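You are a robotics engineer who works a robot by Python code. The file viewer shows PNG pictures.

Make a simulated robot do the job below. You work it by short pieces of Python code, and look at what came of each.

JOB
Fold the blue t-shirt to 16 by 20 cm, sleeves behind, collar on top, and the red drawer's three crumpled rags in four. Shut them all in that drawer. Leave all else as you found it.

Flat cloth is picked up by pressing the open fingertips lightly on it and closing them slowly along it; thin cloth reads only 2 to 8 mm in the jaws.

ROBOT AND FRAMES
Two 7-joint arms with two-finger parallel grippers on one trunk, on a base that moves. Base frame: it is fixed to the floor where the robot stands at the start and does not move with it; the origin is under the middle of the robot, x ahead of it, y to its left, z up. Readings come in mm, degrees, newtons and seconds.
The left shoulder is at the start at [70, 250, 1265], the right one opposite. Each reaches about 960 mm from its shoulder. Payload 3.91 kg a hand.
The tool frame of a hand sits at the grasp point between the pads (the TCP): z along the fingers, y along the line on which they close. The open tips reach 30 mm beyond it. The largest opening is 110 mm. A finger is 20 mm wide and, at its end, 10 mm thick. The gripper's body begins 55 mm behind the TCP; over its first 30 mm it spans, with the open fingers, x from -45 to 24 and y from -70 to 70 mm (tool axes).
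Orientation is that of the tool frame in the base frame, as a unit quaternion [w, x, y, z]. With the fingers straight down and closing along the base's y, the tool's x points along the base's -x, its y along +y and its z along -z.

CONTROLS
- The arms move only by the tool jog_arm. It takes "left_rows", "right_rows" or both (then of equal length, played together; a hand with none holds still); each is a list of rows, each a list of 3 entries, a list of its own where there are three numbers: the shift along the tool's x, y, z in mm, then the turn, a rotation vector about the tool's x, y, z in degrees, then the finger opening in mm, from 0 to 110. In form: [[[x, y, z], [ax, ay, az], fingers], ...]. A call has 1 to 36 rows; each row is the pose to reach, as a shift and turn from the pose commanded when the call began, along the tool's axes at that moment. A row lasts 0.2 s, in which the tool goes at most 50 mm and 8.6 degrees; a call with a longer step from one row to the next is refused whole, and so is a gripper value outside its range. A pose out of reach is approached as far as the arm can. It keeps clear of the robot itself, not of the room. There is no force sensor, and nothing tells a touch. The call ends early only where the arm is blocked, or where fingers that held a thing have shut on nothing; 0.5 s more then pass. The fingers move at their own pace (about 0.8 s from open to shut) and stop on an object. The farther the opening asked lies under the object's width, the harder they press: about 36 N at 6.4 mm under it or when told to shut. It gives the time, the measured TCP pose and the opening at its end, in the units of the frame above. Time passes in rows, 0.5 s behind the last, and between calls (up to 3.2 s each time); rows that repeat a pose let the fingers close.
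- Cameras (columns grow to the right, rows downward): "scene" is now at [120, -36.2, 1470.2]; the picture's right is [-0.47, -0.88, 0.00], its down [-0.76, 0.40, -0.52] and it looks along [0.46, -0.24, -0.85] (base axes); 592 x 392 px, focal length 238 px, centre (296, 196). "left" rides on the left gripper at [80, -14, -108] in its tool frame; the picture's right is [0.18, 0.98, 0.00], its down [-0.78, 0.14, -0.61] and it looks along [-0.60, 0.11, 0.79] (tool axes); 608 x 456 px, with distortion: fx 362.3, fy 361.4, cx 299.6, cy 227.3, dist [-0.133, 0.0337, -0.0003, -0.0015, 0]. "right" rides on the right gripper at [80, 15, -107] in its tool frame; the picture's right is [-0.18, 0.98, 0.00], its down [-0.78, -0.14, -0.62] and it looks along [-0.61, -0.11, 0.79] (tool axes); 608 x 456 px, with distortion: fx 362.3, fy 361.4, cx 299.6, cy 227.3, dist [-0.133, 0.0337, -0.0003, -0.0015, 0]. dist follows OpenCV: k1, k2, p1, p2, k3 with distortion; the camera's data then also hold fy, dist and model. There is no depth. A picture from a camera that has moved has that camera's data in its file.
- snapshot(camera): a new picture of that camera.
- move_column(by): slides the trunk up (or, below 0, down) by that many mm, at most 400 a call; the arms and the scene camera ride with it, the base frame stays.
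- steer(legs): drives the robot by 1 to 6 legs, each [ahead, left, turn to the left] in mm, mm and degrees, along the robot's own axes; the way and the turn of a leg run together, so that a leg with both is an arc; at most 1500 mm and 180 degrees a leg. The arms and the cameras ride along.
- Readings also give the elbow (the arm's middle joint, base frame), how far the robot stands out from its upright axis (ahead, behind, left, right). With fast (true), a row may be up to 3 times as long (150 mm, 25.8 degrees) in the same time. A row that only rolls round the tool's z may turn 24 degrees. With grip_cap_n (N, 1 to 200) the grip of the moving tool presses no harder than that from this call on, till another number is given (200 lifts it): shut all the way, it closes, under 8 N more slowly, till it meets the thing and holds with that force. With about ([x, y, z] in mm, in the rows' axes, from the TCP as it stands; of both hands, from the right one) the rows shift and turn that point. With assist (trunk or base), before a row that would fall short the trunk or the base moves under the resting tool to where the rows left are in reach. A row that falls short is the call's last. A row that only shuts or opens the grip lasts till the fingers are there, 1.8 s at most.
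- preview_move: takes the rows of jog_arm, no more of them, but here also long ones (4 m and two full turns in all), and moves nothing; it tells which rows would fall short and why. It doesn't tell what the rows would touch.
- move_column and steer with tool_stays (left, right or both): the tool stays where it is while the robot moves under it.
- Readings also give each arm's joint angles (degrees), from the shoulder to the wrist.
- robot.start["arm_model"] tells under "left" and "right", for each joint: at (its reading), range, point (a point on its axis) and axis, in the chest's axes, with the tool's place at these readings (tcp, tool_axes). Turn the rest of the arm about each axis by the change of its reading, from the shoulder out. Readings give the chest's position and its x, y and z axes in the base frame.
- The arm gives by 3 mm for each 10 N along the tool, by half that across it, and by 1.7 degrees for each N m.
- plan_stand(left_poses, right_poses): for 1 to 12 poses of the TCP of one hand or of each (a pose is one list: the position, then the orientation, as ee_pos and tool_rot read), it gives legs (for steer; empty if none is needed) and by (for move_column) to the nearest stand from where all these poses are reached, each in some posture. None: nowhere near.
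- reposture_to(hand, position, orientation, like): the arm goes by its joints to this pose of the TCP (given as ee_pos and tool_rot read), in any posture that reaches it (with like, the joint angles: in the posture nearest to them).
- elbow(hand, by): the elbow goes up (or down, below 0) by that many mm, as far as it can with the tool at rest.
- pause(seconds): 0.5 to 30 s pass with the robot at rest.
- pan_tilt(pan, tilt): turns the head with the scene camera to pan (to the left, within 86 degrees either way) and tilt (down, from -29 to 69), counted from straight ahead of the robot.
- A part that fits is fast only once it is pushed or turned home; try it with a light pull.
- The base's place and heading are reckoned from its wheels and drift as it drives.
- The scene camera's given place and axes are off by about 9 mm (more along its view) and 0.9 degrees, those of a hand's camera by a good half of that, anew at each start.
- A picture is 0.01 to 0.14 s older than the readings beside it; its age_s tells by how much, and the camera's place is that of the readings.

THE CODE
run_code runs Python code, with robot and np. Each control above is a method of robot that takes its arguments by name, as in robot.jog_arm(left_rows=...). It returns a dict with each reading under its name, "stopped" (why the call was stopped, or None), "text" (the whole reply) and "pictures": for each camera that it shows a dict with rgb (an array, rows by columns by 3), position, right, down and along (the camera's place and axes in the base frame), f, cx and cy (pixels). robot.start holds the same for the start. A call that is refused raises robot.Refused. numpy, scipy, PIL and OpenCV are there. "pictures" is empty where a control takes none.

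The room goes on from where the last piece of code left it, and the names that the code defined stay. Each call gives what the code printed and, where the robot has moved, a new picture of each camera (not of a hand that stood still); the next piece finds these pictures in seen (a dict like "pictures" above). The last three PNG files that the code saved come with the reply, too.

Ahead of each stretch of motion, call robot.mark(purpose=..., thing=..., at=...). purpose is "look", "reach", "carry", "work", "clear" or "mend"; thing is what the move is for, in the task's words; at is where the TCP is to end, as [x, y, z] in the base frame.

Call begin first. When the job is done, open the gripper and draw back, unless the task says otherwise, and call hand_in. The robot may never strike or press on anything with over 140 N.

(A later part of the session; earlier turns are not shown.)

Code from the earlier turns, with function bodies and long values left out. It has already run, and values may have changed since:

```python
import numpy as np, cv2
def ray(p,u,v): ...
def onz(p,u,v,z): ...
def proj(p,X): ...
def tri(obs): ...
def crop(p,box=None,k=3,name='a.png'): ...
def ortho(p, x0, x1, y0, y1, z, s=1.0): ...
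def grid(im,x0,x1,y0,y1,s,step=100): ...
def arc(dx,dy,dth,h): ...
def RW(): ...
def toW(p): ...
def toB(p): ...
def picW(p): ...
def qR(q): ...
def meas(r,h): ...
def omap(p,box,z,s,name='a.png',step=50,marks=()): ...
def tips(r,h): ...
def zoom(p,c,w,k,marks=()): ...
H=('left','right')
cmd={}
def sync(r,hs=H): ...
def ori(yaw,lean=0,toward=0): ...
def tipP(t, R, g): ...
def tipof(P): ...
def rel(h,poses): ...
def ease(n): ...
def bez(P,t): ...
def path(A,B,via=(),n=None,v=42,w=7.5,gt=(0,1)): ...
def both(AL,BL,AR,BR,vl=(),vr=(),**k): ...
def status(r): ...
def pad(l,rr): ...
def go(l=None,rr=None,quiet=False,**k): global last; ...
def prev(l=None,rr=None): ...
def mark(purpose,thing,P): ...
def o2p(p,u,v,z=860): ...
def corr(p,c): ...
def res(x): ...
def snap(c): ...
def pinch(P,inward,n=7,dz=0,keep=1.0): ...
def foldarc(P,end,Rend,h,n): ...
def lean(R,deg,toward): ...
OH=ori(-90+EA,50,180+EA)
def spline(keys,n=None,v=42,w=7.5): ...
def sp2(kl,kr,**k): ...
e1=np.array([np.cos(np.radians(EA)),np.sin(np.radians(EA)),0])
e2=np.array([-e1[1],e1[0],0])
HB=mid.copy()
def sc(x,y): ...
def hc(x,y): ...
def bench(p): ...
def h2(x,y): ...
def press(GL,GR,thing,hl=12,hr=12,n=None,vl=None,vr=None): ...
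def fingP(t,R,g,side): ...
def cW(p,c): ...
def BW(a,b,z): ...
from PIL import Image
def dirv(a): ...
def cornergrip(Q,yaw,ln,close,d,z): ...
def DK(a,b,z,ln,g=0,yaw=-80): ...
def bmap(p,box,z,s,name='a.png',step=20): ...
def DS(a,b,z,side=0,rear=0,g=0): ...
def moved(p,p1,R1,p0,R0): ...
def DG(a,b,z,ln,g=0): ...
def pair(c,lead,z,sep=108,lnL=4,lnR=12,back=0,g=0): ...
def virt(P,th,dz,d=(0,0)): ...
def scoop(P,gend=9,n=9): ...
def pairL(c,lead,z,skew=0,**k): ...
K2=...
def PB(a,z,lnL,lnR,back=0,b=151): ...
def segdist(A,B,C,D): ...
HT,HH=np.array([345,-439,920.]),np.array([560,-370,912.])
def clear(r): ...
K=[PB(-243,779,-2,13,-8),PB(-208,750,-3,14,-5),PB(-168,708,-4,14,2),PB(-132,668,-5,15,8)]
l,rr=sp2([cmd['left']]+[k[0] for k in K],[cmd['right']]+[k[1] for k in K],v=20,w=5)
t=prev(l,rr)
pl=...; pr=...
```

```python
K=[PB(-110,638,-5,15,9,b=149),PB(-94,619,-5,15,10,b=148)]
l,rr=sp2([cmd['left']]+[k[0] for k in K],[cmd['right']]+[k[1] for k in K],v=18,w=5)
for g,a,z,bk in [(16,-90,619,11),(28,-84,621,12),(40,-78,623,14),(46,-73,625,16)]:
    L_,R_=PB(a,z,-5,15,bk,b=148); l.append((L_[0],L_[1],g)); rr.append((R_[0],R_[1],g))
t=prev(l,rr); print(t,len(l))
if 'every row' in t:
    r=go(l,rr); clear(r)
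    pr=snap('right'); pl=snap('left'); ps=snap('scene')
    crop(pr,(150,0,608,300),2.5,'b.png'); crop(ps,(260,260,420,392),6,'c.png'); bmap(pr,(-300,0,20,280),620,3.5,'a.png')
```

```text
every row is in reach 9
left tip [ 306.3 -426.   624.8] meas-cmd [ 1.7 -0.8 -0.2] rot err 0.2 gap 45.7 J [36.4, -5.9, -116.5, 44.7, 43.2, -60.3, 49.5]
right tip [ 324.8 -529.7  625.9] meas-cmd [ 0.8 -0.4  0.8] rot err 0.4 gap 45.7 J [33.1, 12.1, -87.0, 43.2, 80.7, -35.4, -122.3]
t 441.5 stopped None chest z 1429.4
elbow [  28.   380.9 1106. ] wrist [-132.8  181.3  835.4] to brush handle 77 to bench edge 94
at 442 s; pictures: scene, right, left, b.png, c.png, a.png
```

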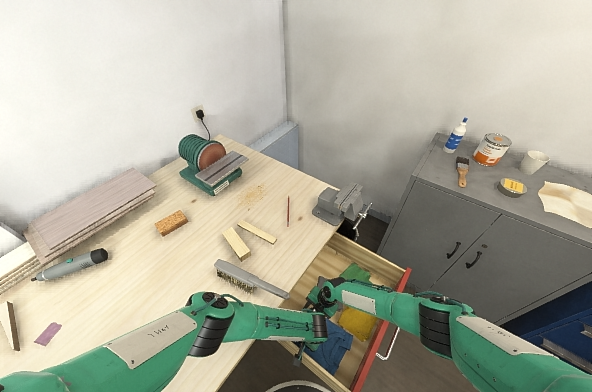

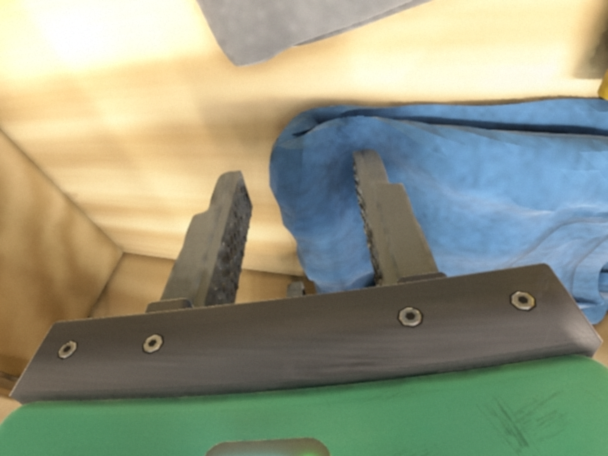

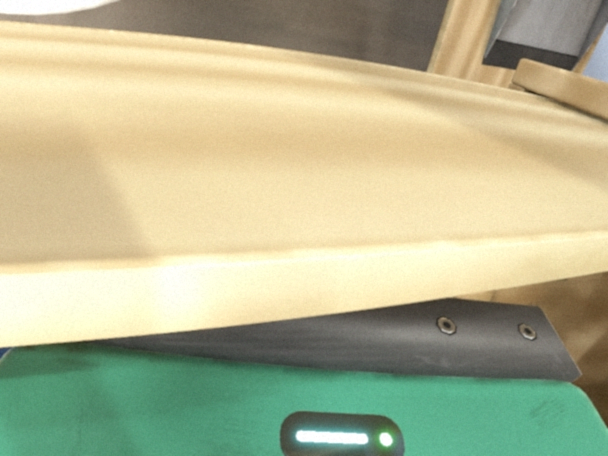

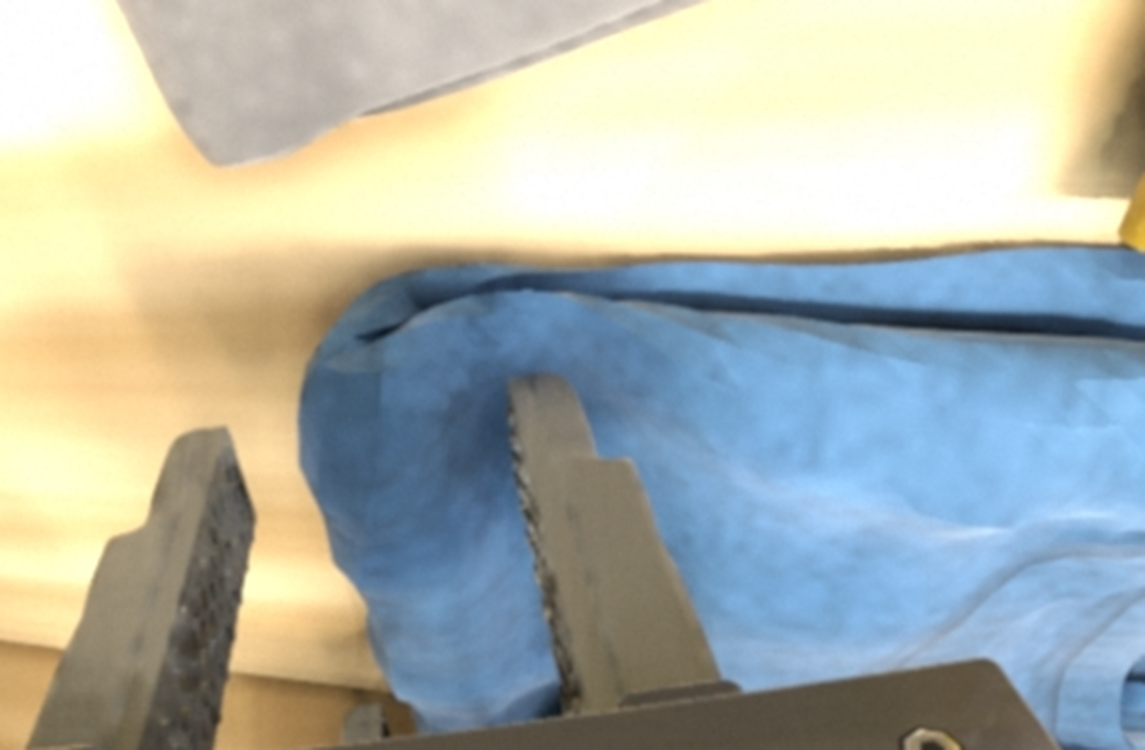

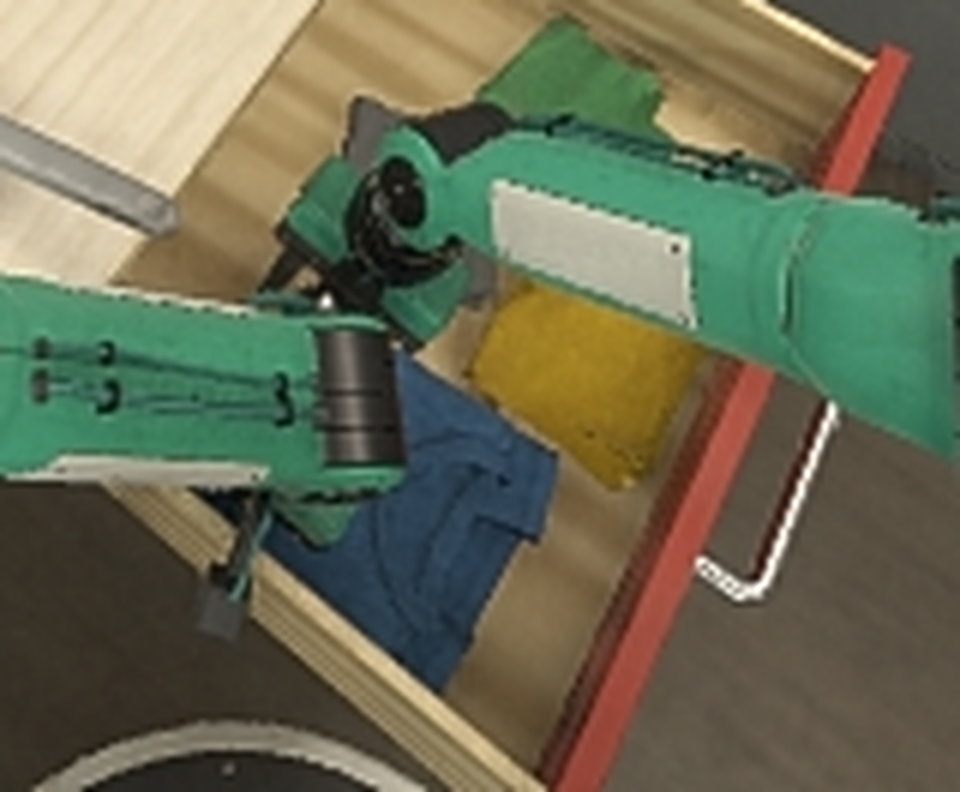

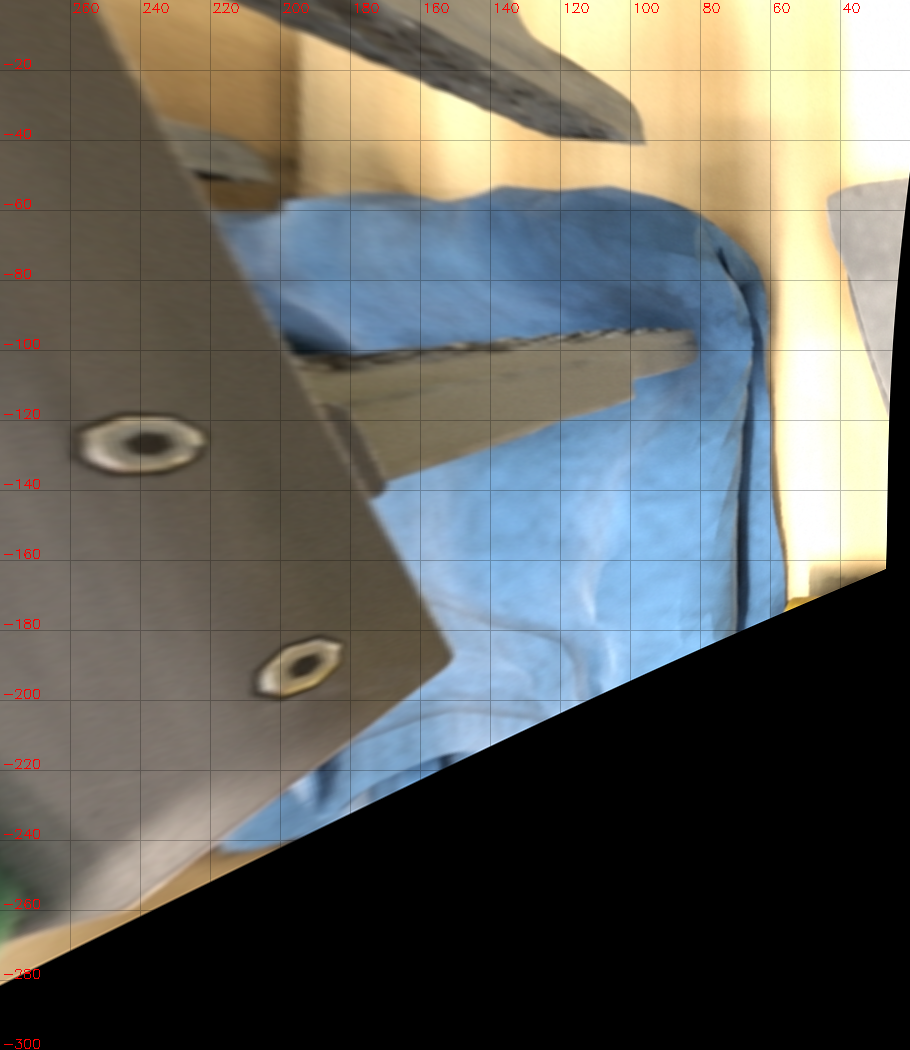

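```python
L1,R1_=PB(-100,705,-5,15,16,b=148)
kl=[cmd['left'],(L1[0],L1[1],46),tipP(BW(-165,225,810),lean(ori(96),10,190),46),tipP([250,-315,930],ori(80),46),tipP([385,-225,995],ori(60),46)]
kr=[cmd['right'],(R1_[0],R1_[1],46),tipP(BW(-145,100,770),ori(-80,8,-100),70),tipP(BW(-155,120,810),ori(-80),100)]
l=spline(kl,v=34); rr=spline(kr,n=len(l)-4)
t=prev(l,rr); print(t,len(l))
if 'every row' in t:
    mark('clear','blue t-shirt',kr[-1])
    r=go(l,rr)
    pr=snap('right'); pl=snap('left'); ps=snap('scene')
    crop(pr,(120,0,500,260),3,'b.png'); bmap(ps,(-330,20,-240,260),615,2.2,'c.png'); bmap(pr,(-300,0,20,280),620,3.5,'a.png')
```

```text
every row is in reach 20
left tip [ 385.6 -225.4  994.1] meas-cmd [ 0.5 -0.3 -0.9] rot err 0.3 gap 45.7 J [77.4, 49.2, -124.1, 137.6, 49.6, -69.2, 22.2]
right tip [ 238.7 -519.1  809.6] meas-cmd [ 0.4 -0.  -0.4] rot err 0.2 gap 99.6 J [44.6, 31.5, -97.2, 98.6, 44.1, -68.9, -64.5]
t 446.7 stopped None chest z 1429.9
at 447 s; pictures: scene, right, left, b.png, c.png, a.png
```

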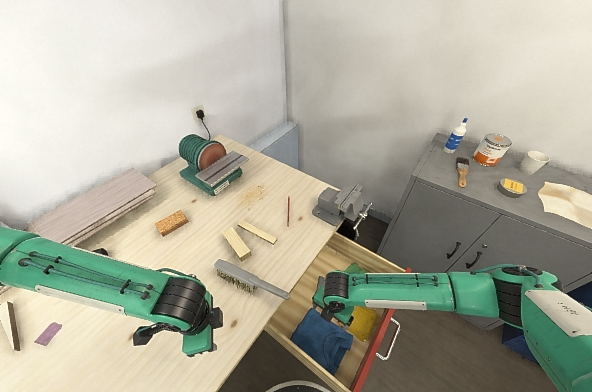

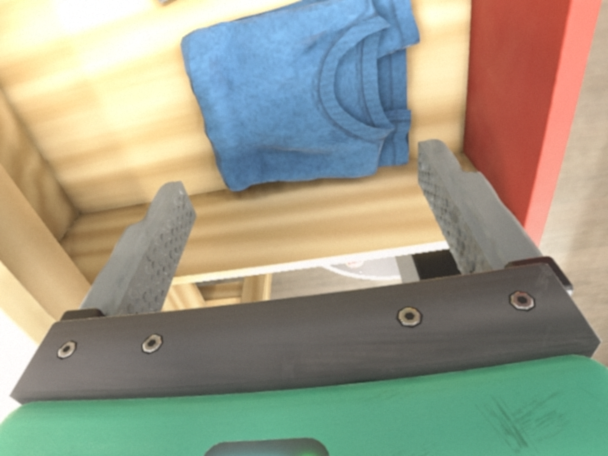

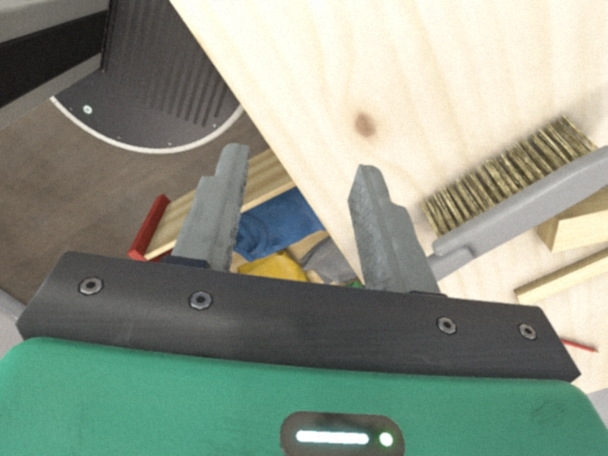

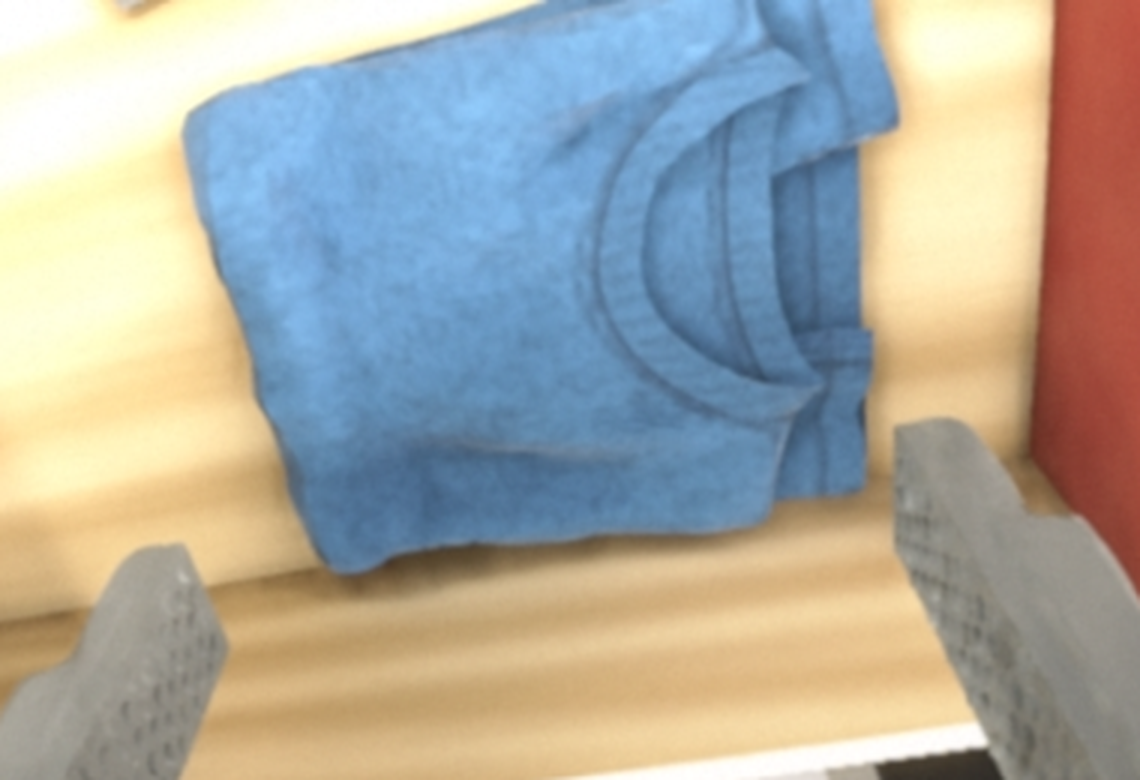

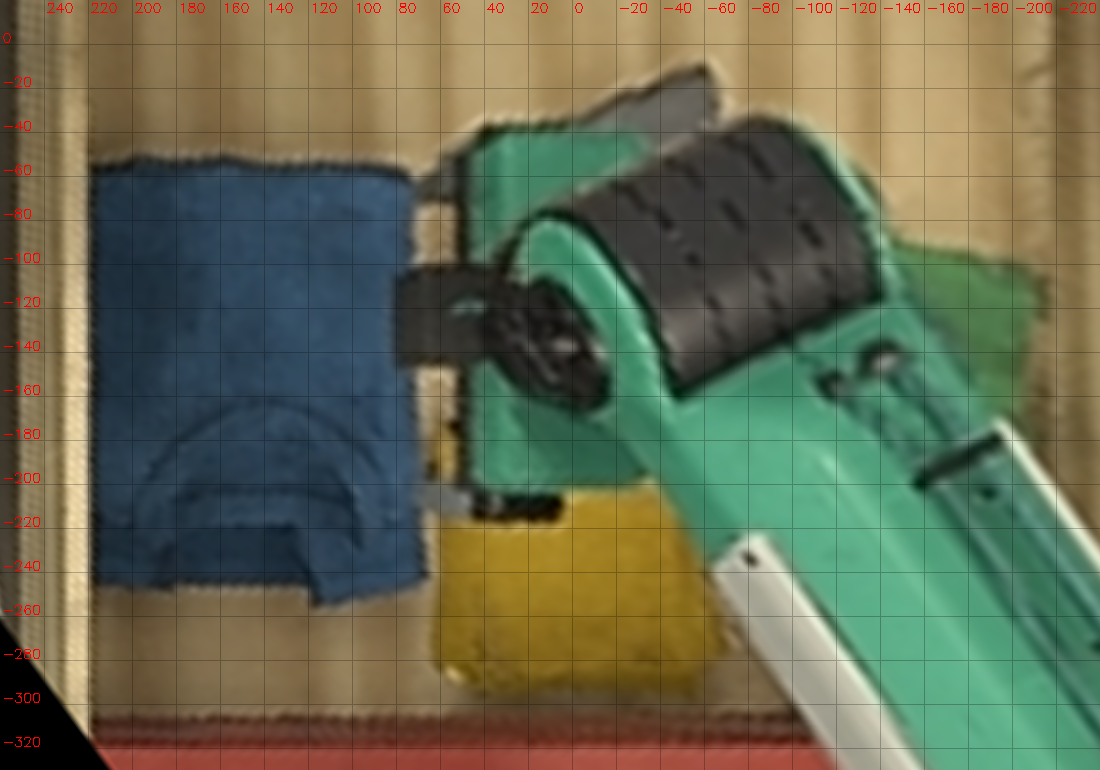

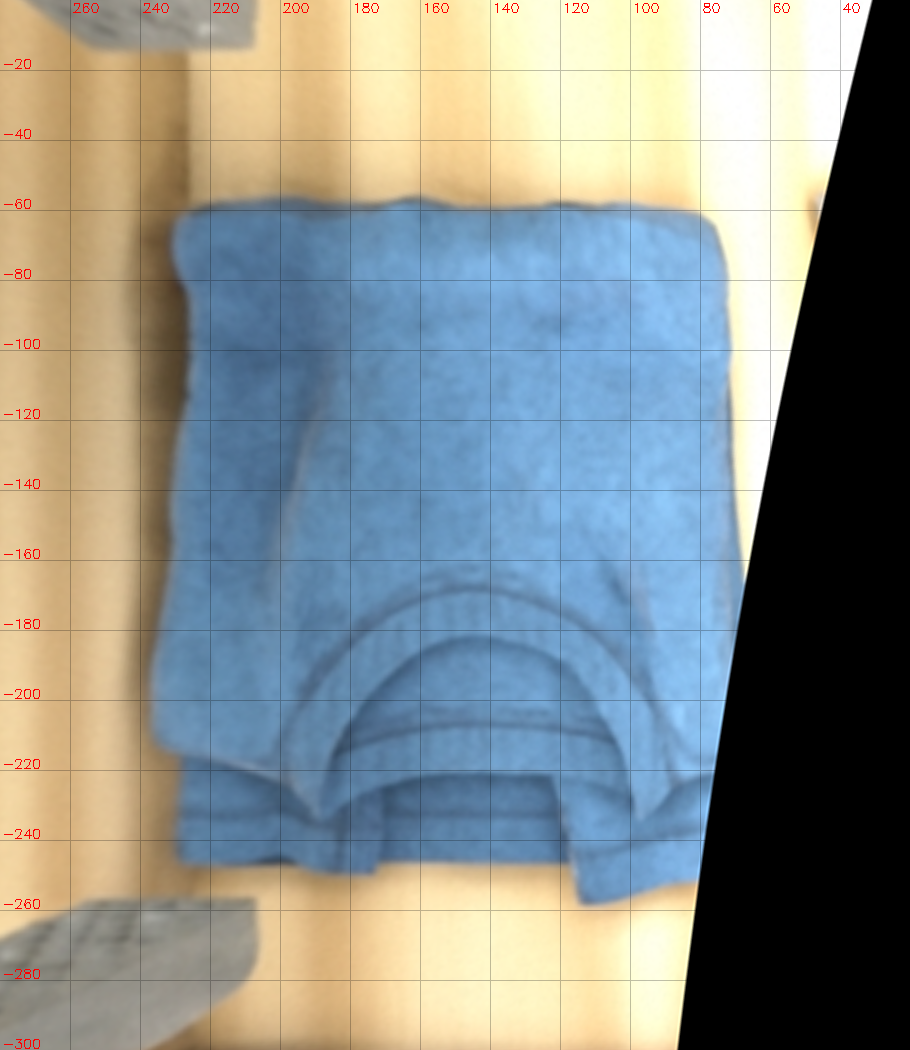

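```python
def at(p,a,b,z): return tuple(proj(p,BW(a,b,z))[0])
# collar points: right camera pixels, matched to the head camera's map
for nm,(x,y),(a,b) in [('collar front',(120+600/3,245/3),(-162,140)),('hem corner',(120+899/3,128/3),(-254,119))]:
    X,e=tri([(pr,x,y),(ps,)+at(ps,a,b,615)]); print(nm,bench(X),e)
print('handle',[bench(onz(ps,x,y,651)) for x,y in ((399,325),(386,359))])
print('cabinet',[bench(onz(ps,x,y,z)) for x,y,z in ((408,177,850),(408,177,950),(487,330,0),(378,256,0))])
ax=OH.apply([0,0,1.]); bar=BW(-375,8,651); GH=tipP(bar+17*ax,OH,32); PH=tipP(bar-45*ax,OH,32)
up_=lambda P,dz:(P[0]+[0,0,dz],P[1],P[2])
rr=spline([cmd['right'],tipP(BW(-290,60,815),lean(ori(-80),22,190),60),up_(PH,95)],v=38)
print(prev(None,rr),len(rr))
seq=[up_(GH,95)]+[up_((GH[0]+e1*d,OH,0),95) for d in (100,200,300,392)]
print(prev(None,rr+seq))
```

```text
collar front [-166.3  138.1  609.3] [4.7, 4.7]
hem corner [-257.   117.4  615.3] [3.4, 3.4]
handle [array([-368.4,  -58.2,  651. ]), array([-370. ,   74.5,  651. ])]
cabinet [array([-138. , -654.1,  850. ]), array([-148. , -523.7,  950. ]), array([-914.3, -641.1,    0. ]), array([-166.6, -726.7,    0. ])]
every row is in reach 10
every row is in reach
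at 447 s; pictures: scene
```

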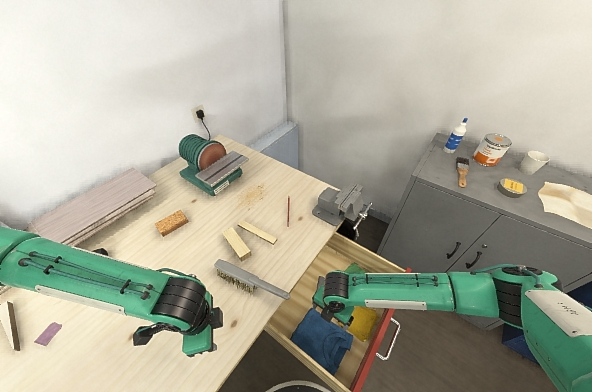

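```python
mark('reach','red drawer',GH)
r=go(None,rr)
r=robot.move_column(by=-95); last=r; sync(r); print(r['stopped'],r['chest position'],[tipof(cmd[h]) for h in H],bench(tipof(cmd['right'])))
pr=snap('right'); ps=snap('scene')
bmap(ps,(-400,20,-250,270),612,2.2,'c.png'); crop(pr,None,1.7,'b.png'); crop(ps,(260,220,440,392),6,'a.png')
```

```text
left tip [ 384.4 -226.9  994.6] meas-cmd [-0.7 -1.8 -0.4] rot err 0.3 gap 45.7 J [77.5, 49.1, -124.0, 137.4, 49.8, -69.2, 22.1]
right tip [   7.7 -674.   774.9] meas-cmd [ 0.6 -0.2 -0. ] rot err 0.2 gap 31.6 J [2.8, 65.2, -68.9, 83.8, 12.6, 22.9, -67.9]
t 449.6 stopped None chest z 1429.7
None [407.5, 366.6, 1334.9] [array([ 384.7, -226.3,  900.2]), array([   7.4, -673. ,  680.8])] [-409.2    8.5  680.8]
at 451 s; pictures: scene, right, left, c.png, b.png, a.png
```

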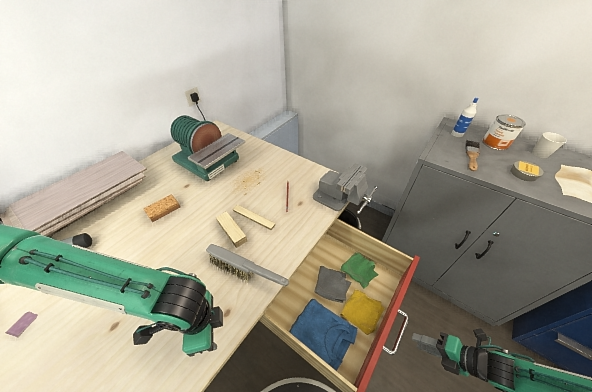

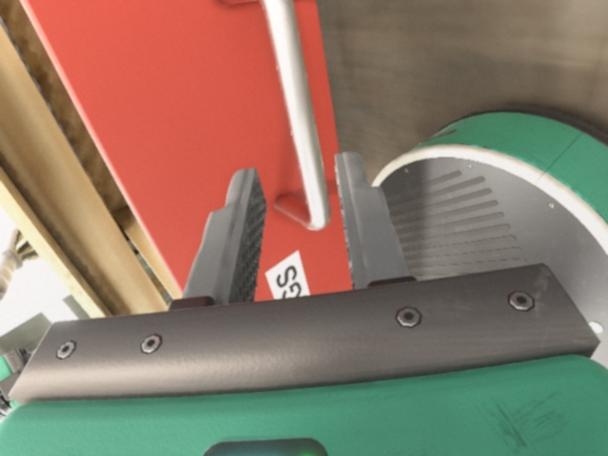

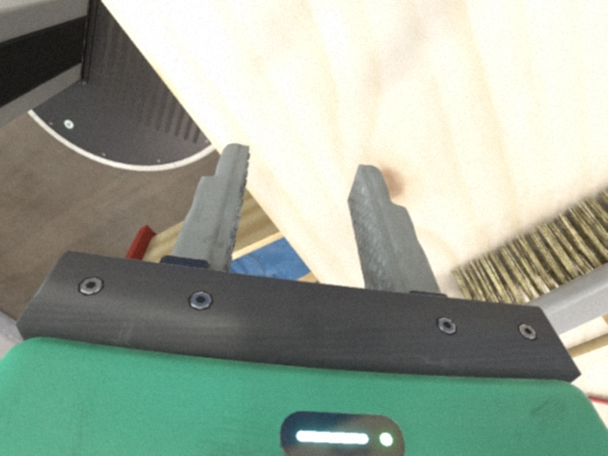

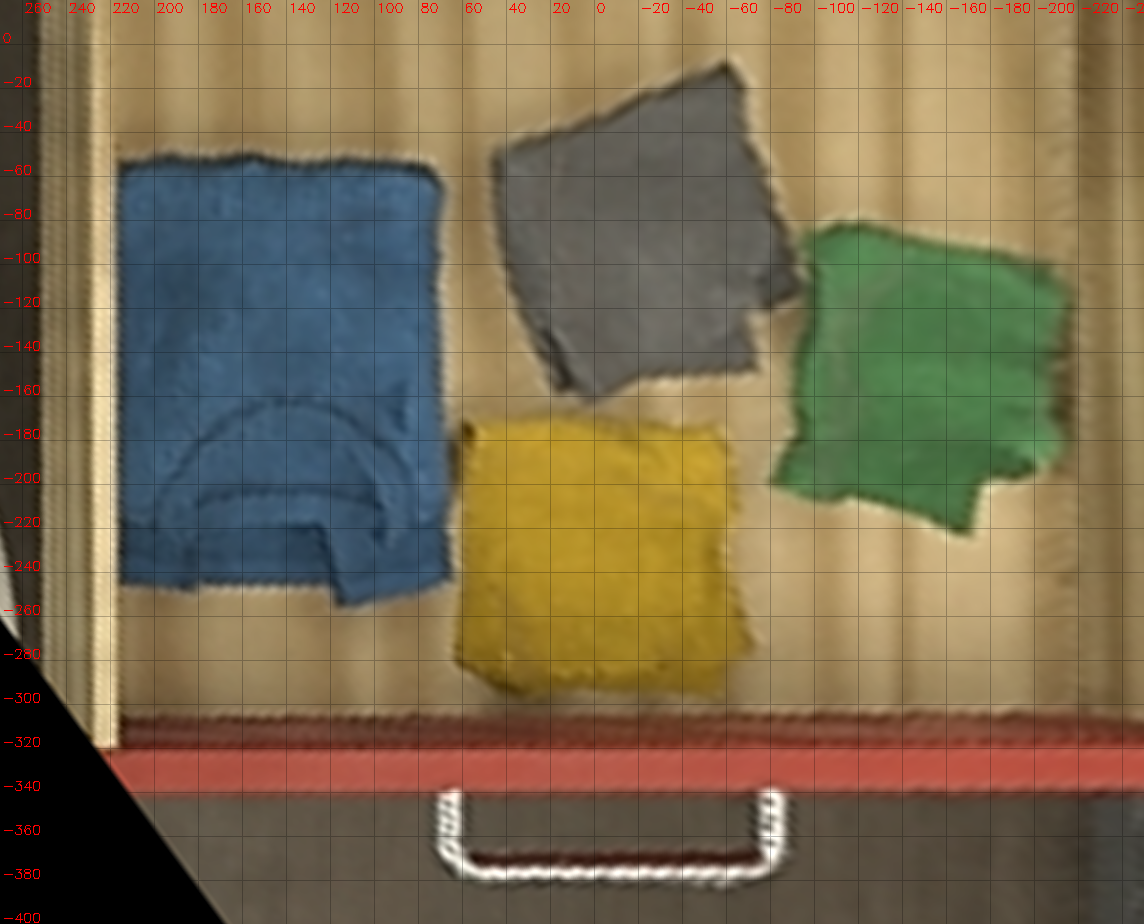

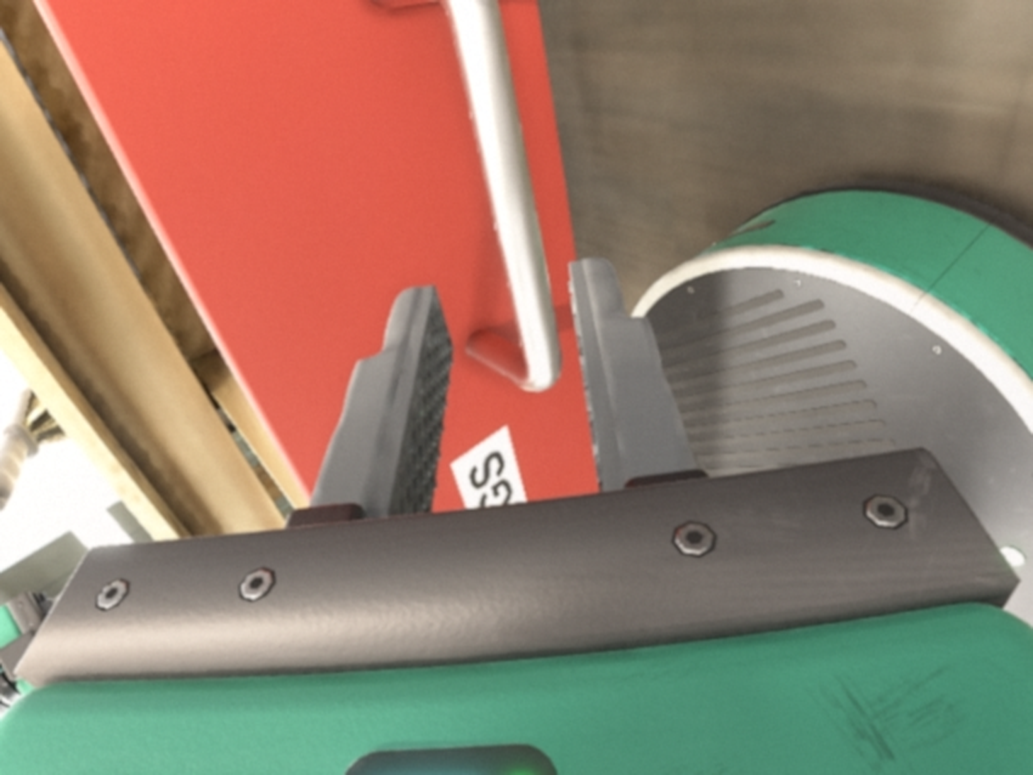

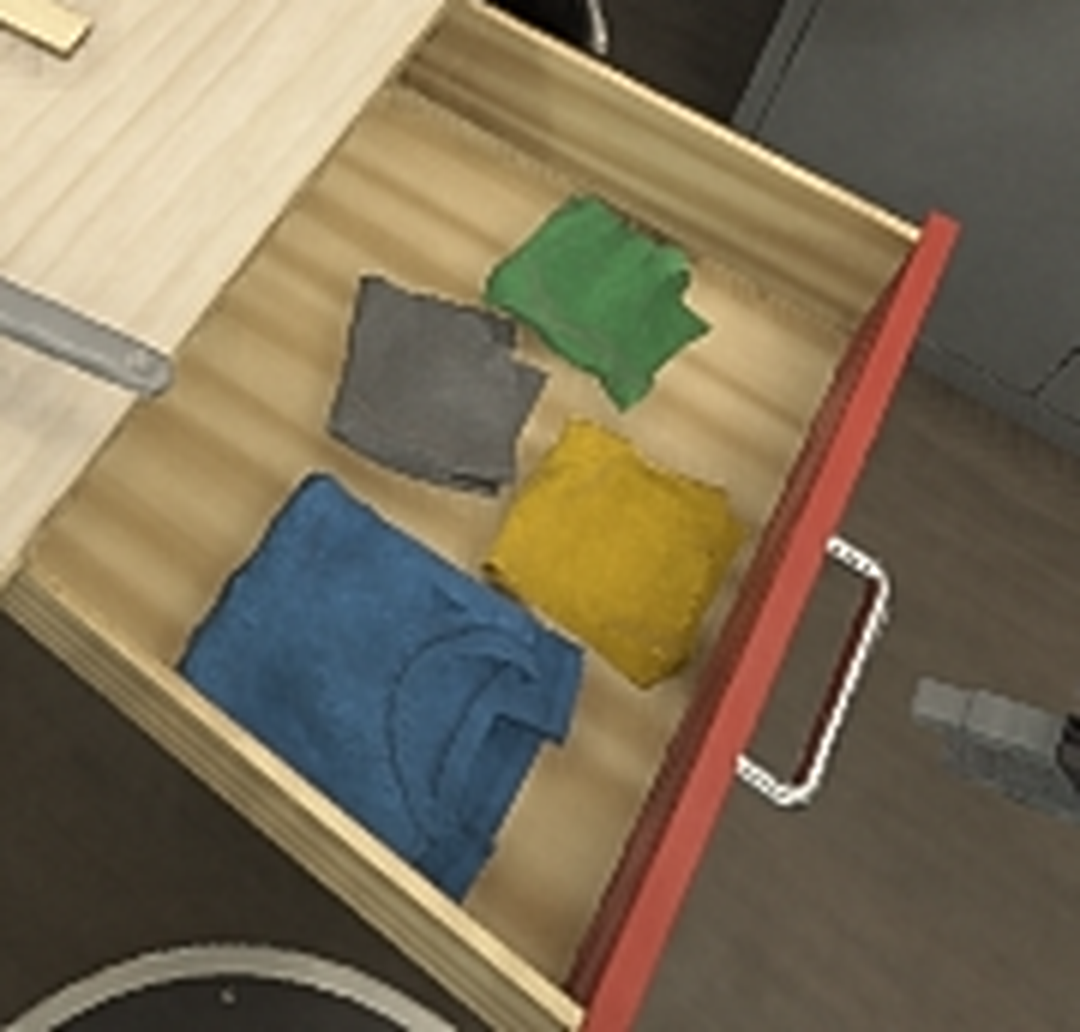

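```python
psA=ps
E=tipP(BW(-165,-120,715),ori(-80,14,100),100)
rr=spline([cmd['right'],tipP(BW(-385,-5,765),lean(ori(-80),35,190),50),tipP(BW(-280,-70,780),lean(ori(-80,8,100),12,190),80),E],v=40)
t=prev(None,rr); print(t,len(rr))
if 'every row' in t:
    mark('look','green rag',E)
    r=go(None,rr)
    pr=snap('right'); ps=snap('scene')
    crop(pr,(150,0,480,260),3.5,'a.png'); bmap(pr,(-260,-40,-240,-20),616,4.5,'b.png'); bmap(psA,(-260,-40,-240,-20),616,4.5,'c.png')
    print(bench(pr['position']),bench(psA['position']))
```

```text
every row is in reach 11
left tip [ 385.4 -226.   899.3] meas-cmd [ 0.7  0.2 -0.9] rot err 0.0 gap 45.7 J [78.1, 48.9, -124.8, 137.7, 49.7, -68.9, 22.7]
right tip [ 269.7 -759.8  713.9] meas-cmd [-0.5 -2.7 -1.1] rot err 0.3 gap 99.6 J [69.6, 30.9, -124.6, 78.9, 56.9, -46.7, -69.7]
t 455.1 stopped None chest z 1334.2
[-180.1 -166.6  861.5] [-220.8  386.  1552.6]
at 455 s; pictures: scene, right, a.png, b.png, c.png
```

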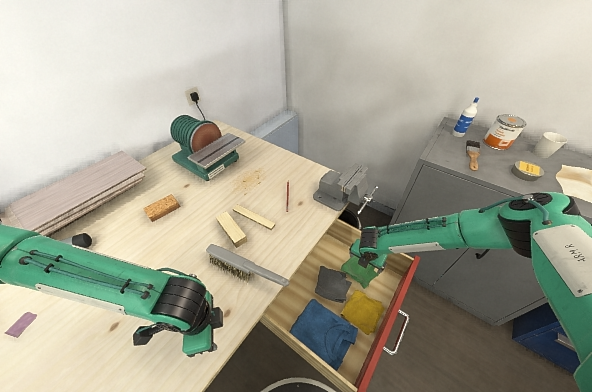

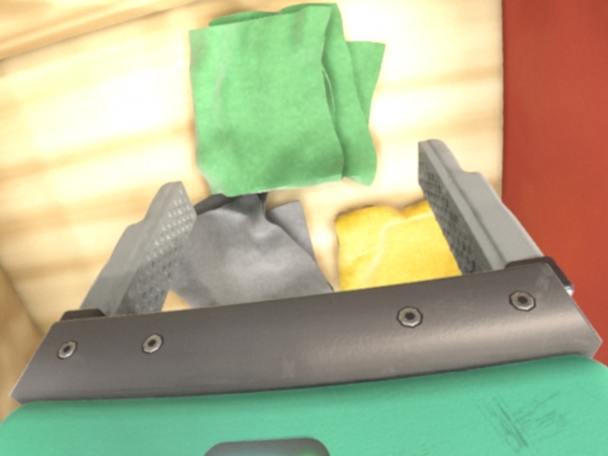

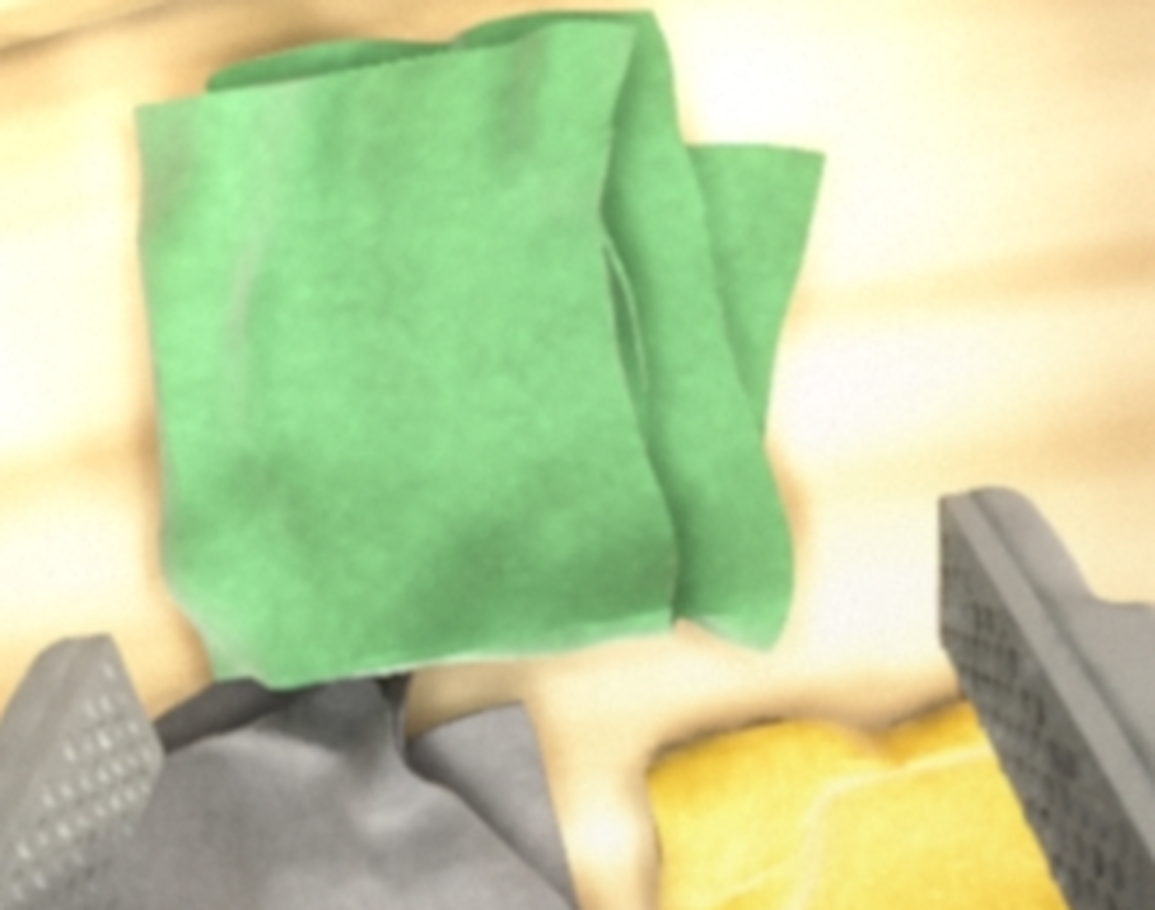

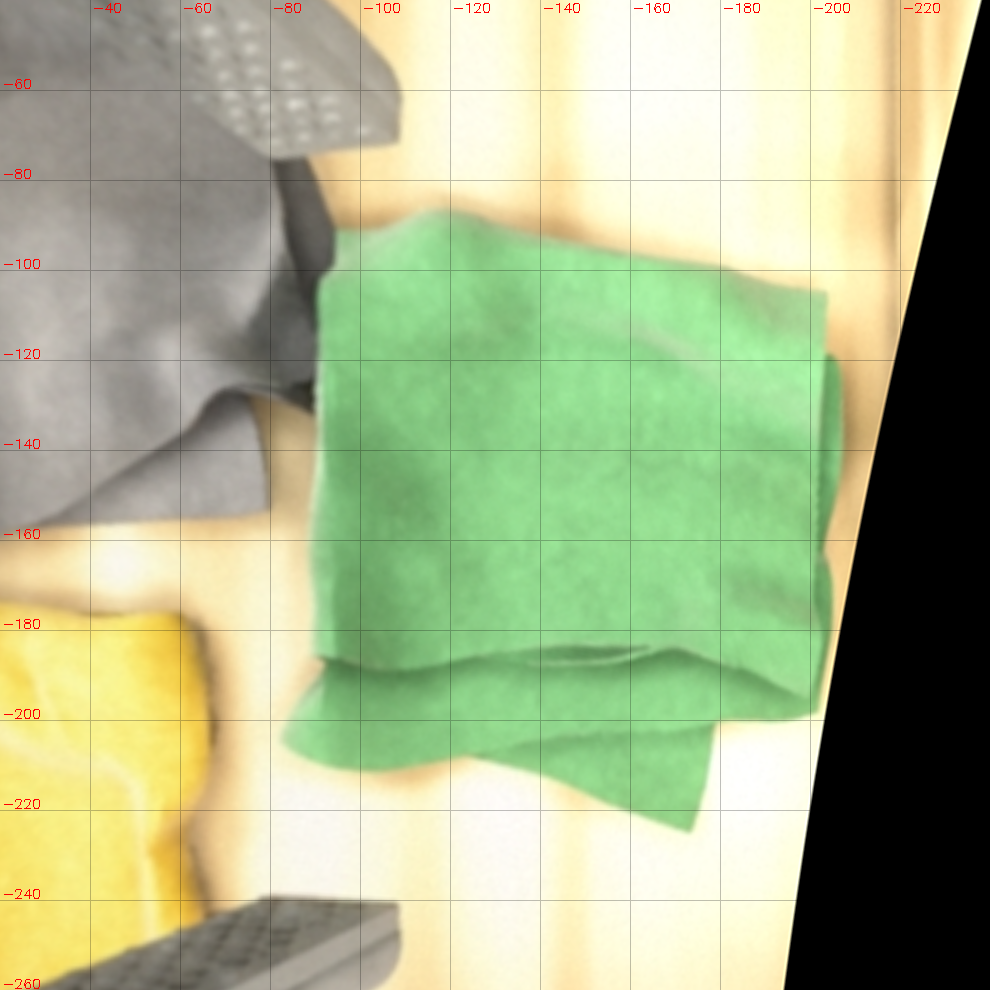

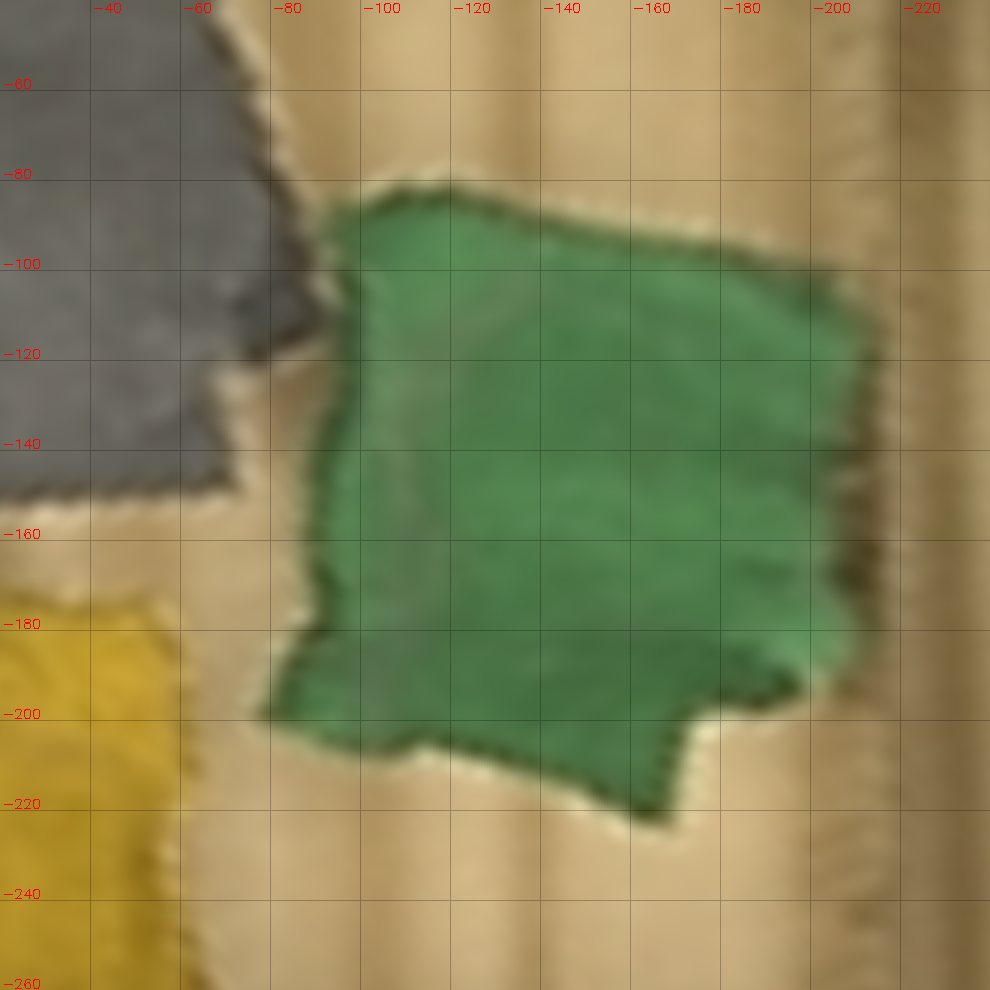

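```python
import inspect
print(cmd)
p=snap('scene')
bmap(p,(-420,120,-300,330),650,1.6,'s_map.png')
```

```text
{'left': (array([ 384.6, -226.2,  930.2]), Rotation.from_matrix(array([[ 0.5,  0.9,  0. ],
                            [ 0.9, -0.5, -0. ],
                            [-0. ,  0. , -1. ]])), 46.0), 'right': (array([ 268.9, -750. ,  744.1]), Rotation.from_matrix(array([[ 0.2, -1. ,  0. ],
                            [-1. , -0.2, -0.2],
                            [ 0.2,  0. , -1. ]])), 100.0)}
at 455 s; pictures: s_map.png
```

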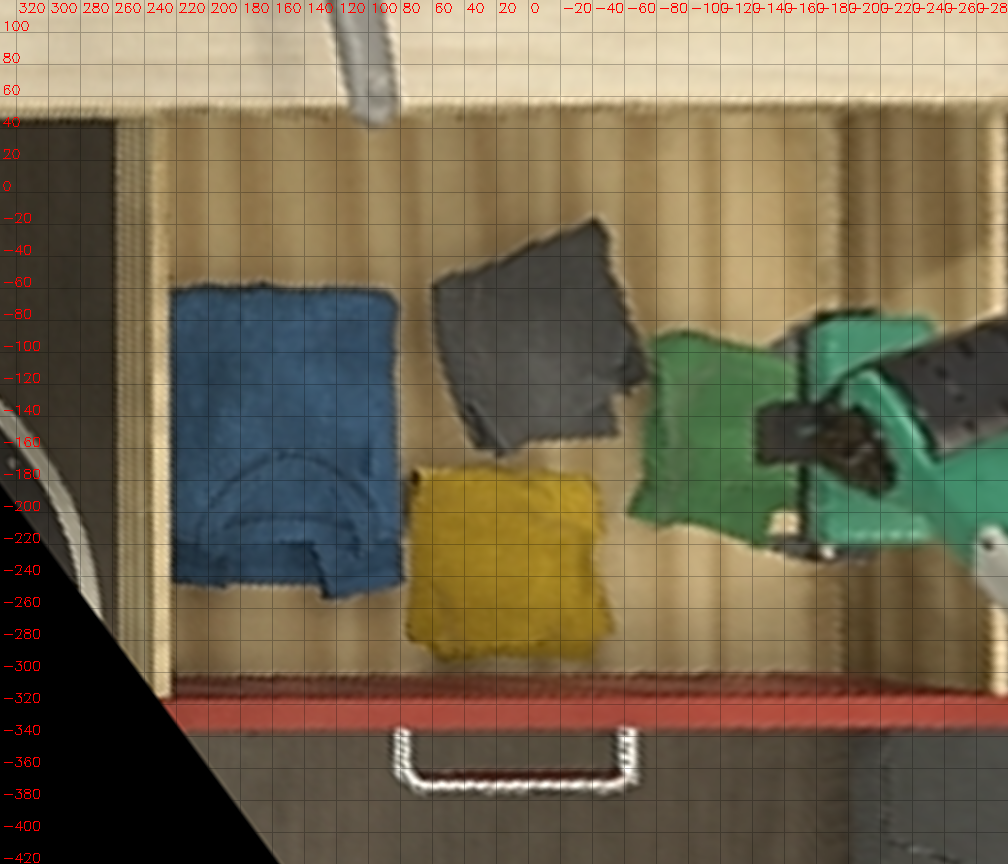

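```python
q=snap('right'); Image.fromarray(q['rgb']).save('r.png')
p=snap('scene'); Image.fromarray(p['rgb']).resize((1184,784),Image.LANCZOS).save('s.png')
ax=OH.apply([0,0,1.]); print('ax',ax,'e1',e1,'e2',e2,'HB',HB, 'ax.e1',ax@e1)
print(OH.as_matrix())
bar=BW(-375,8,651)
print('GH',GH[0],bench(GH[0]),'PH',bench(PH[0]))
keys=[cmd['right'],tipP(BW(-280,-70,780),lean(ori(-80,8,100),12,190),80),tipP(BW(-385,-5,765),lean(ori(-80),35,190),50),PH]
rows=spline(keys)
for r_ in rows: print(np.round(bench(tipof(r_))),np.round(bench(r_[0])),round(r_[2]))
print(prev(None,rows))
```

```text
ax [ 0.8  0.1 -0.6] e1 [1.  0.2 0. ] e2 [-0.2  1.   0. ] HB [ 411.8 -610.3  651.2] ax.e1 0.7660339423712916
[[ 0.2 -0.6  0.8]
 [-1.  -0.1  0.1]
 [-0.  -0.8 -0.6]]
GH [  31.3 -669.4  659.4] [-385.     7.9  659.4] PH [-432.5    7.7  699.2]
[-182. -114.  730.] [-183. -107.  759.] 97
[-206. -104.  749.] [-208.  -98.  778.] 93
[-234.  -92.  767.] [-237.  -87.  796.] 88
[-265.  -78.  778.] [-270.  -73.  808.] 83
[-298.  -60.  780.] [-306.  -57.  808.] 75
[-335.  -37.  777.] [-347.  -35.  804.] 66
[-367.  -16.  771.] [-382.  -15.  797.] 57
[-387.   -4.  763.] [-405.   -4.  788.] 49
[-399.    3.  739.] [-419.    3.  762.] 42
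[-407.    7.  707.] [-428.    7.  727.] 36
[-409.    8.  680.] [-432.    8.  699.] 32
every row is in reach
at 455 s; pictures: scene, r.png, s.png
```

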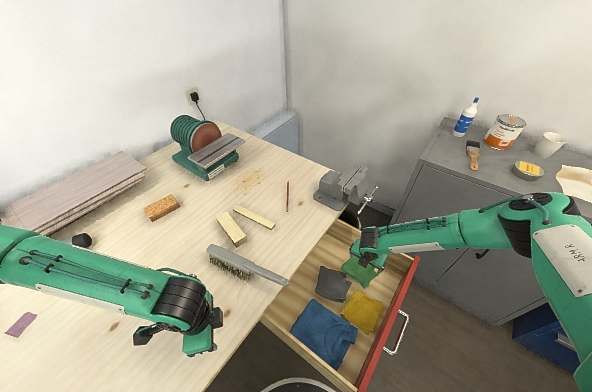

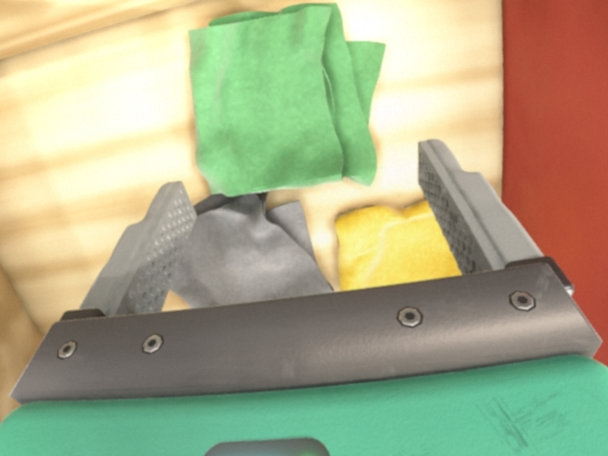

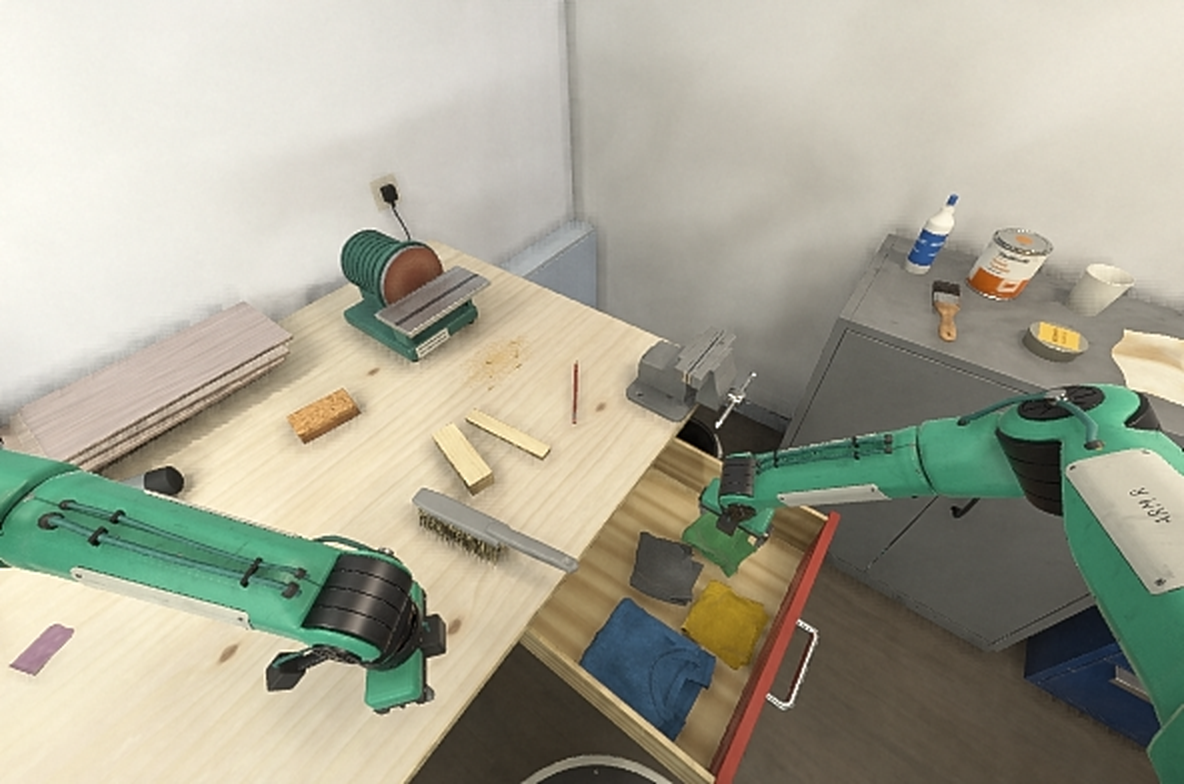

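```python
mark('reach','red drawer',GH)
r=go(None,rows)
q=snap('right')
im=q['rgb'].copy()
for b_ in (-55,8,70):
    uv=proj(q,BW(-375,b_,651)[None])[0]; cv2.circle(im,(int(uv[0]),int(uv[1])),4,(0,0,255),1)
Image.fromarray(im).save('r.png')
```

```text
left tip [ 384.5 -226.6  899.6] meas-cmd [-0.3 -0.4 -0.6] rot err 0.0 gap 45.7 J [78.1, 48.8, -124.8, 137.4, 49.8, -68.7, 22.5]
right tip [   7.5 -674.9  678.7] meas-cmd [ 0.3 -1.2 -1.2] rot err 0.3 gap 31.6 J [14.7, 66.1, -85.7, 83.2, 29.0, 25.4, -79.3]
t 458.5 stopped None chest z 1335.0
at 459 s; pictures: scene, right, r.png
```

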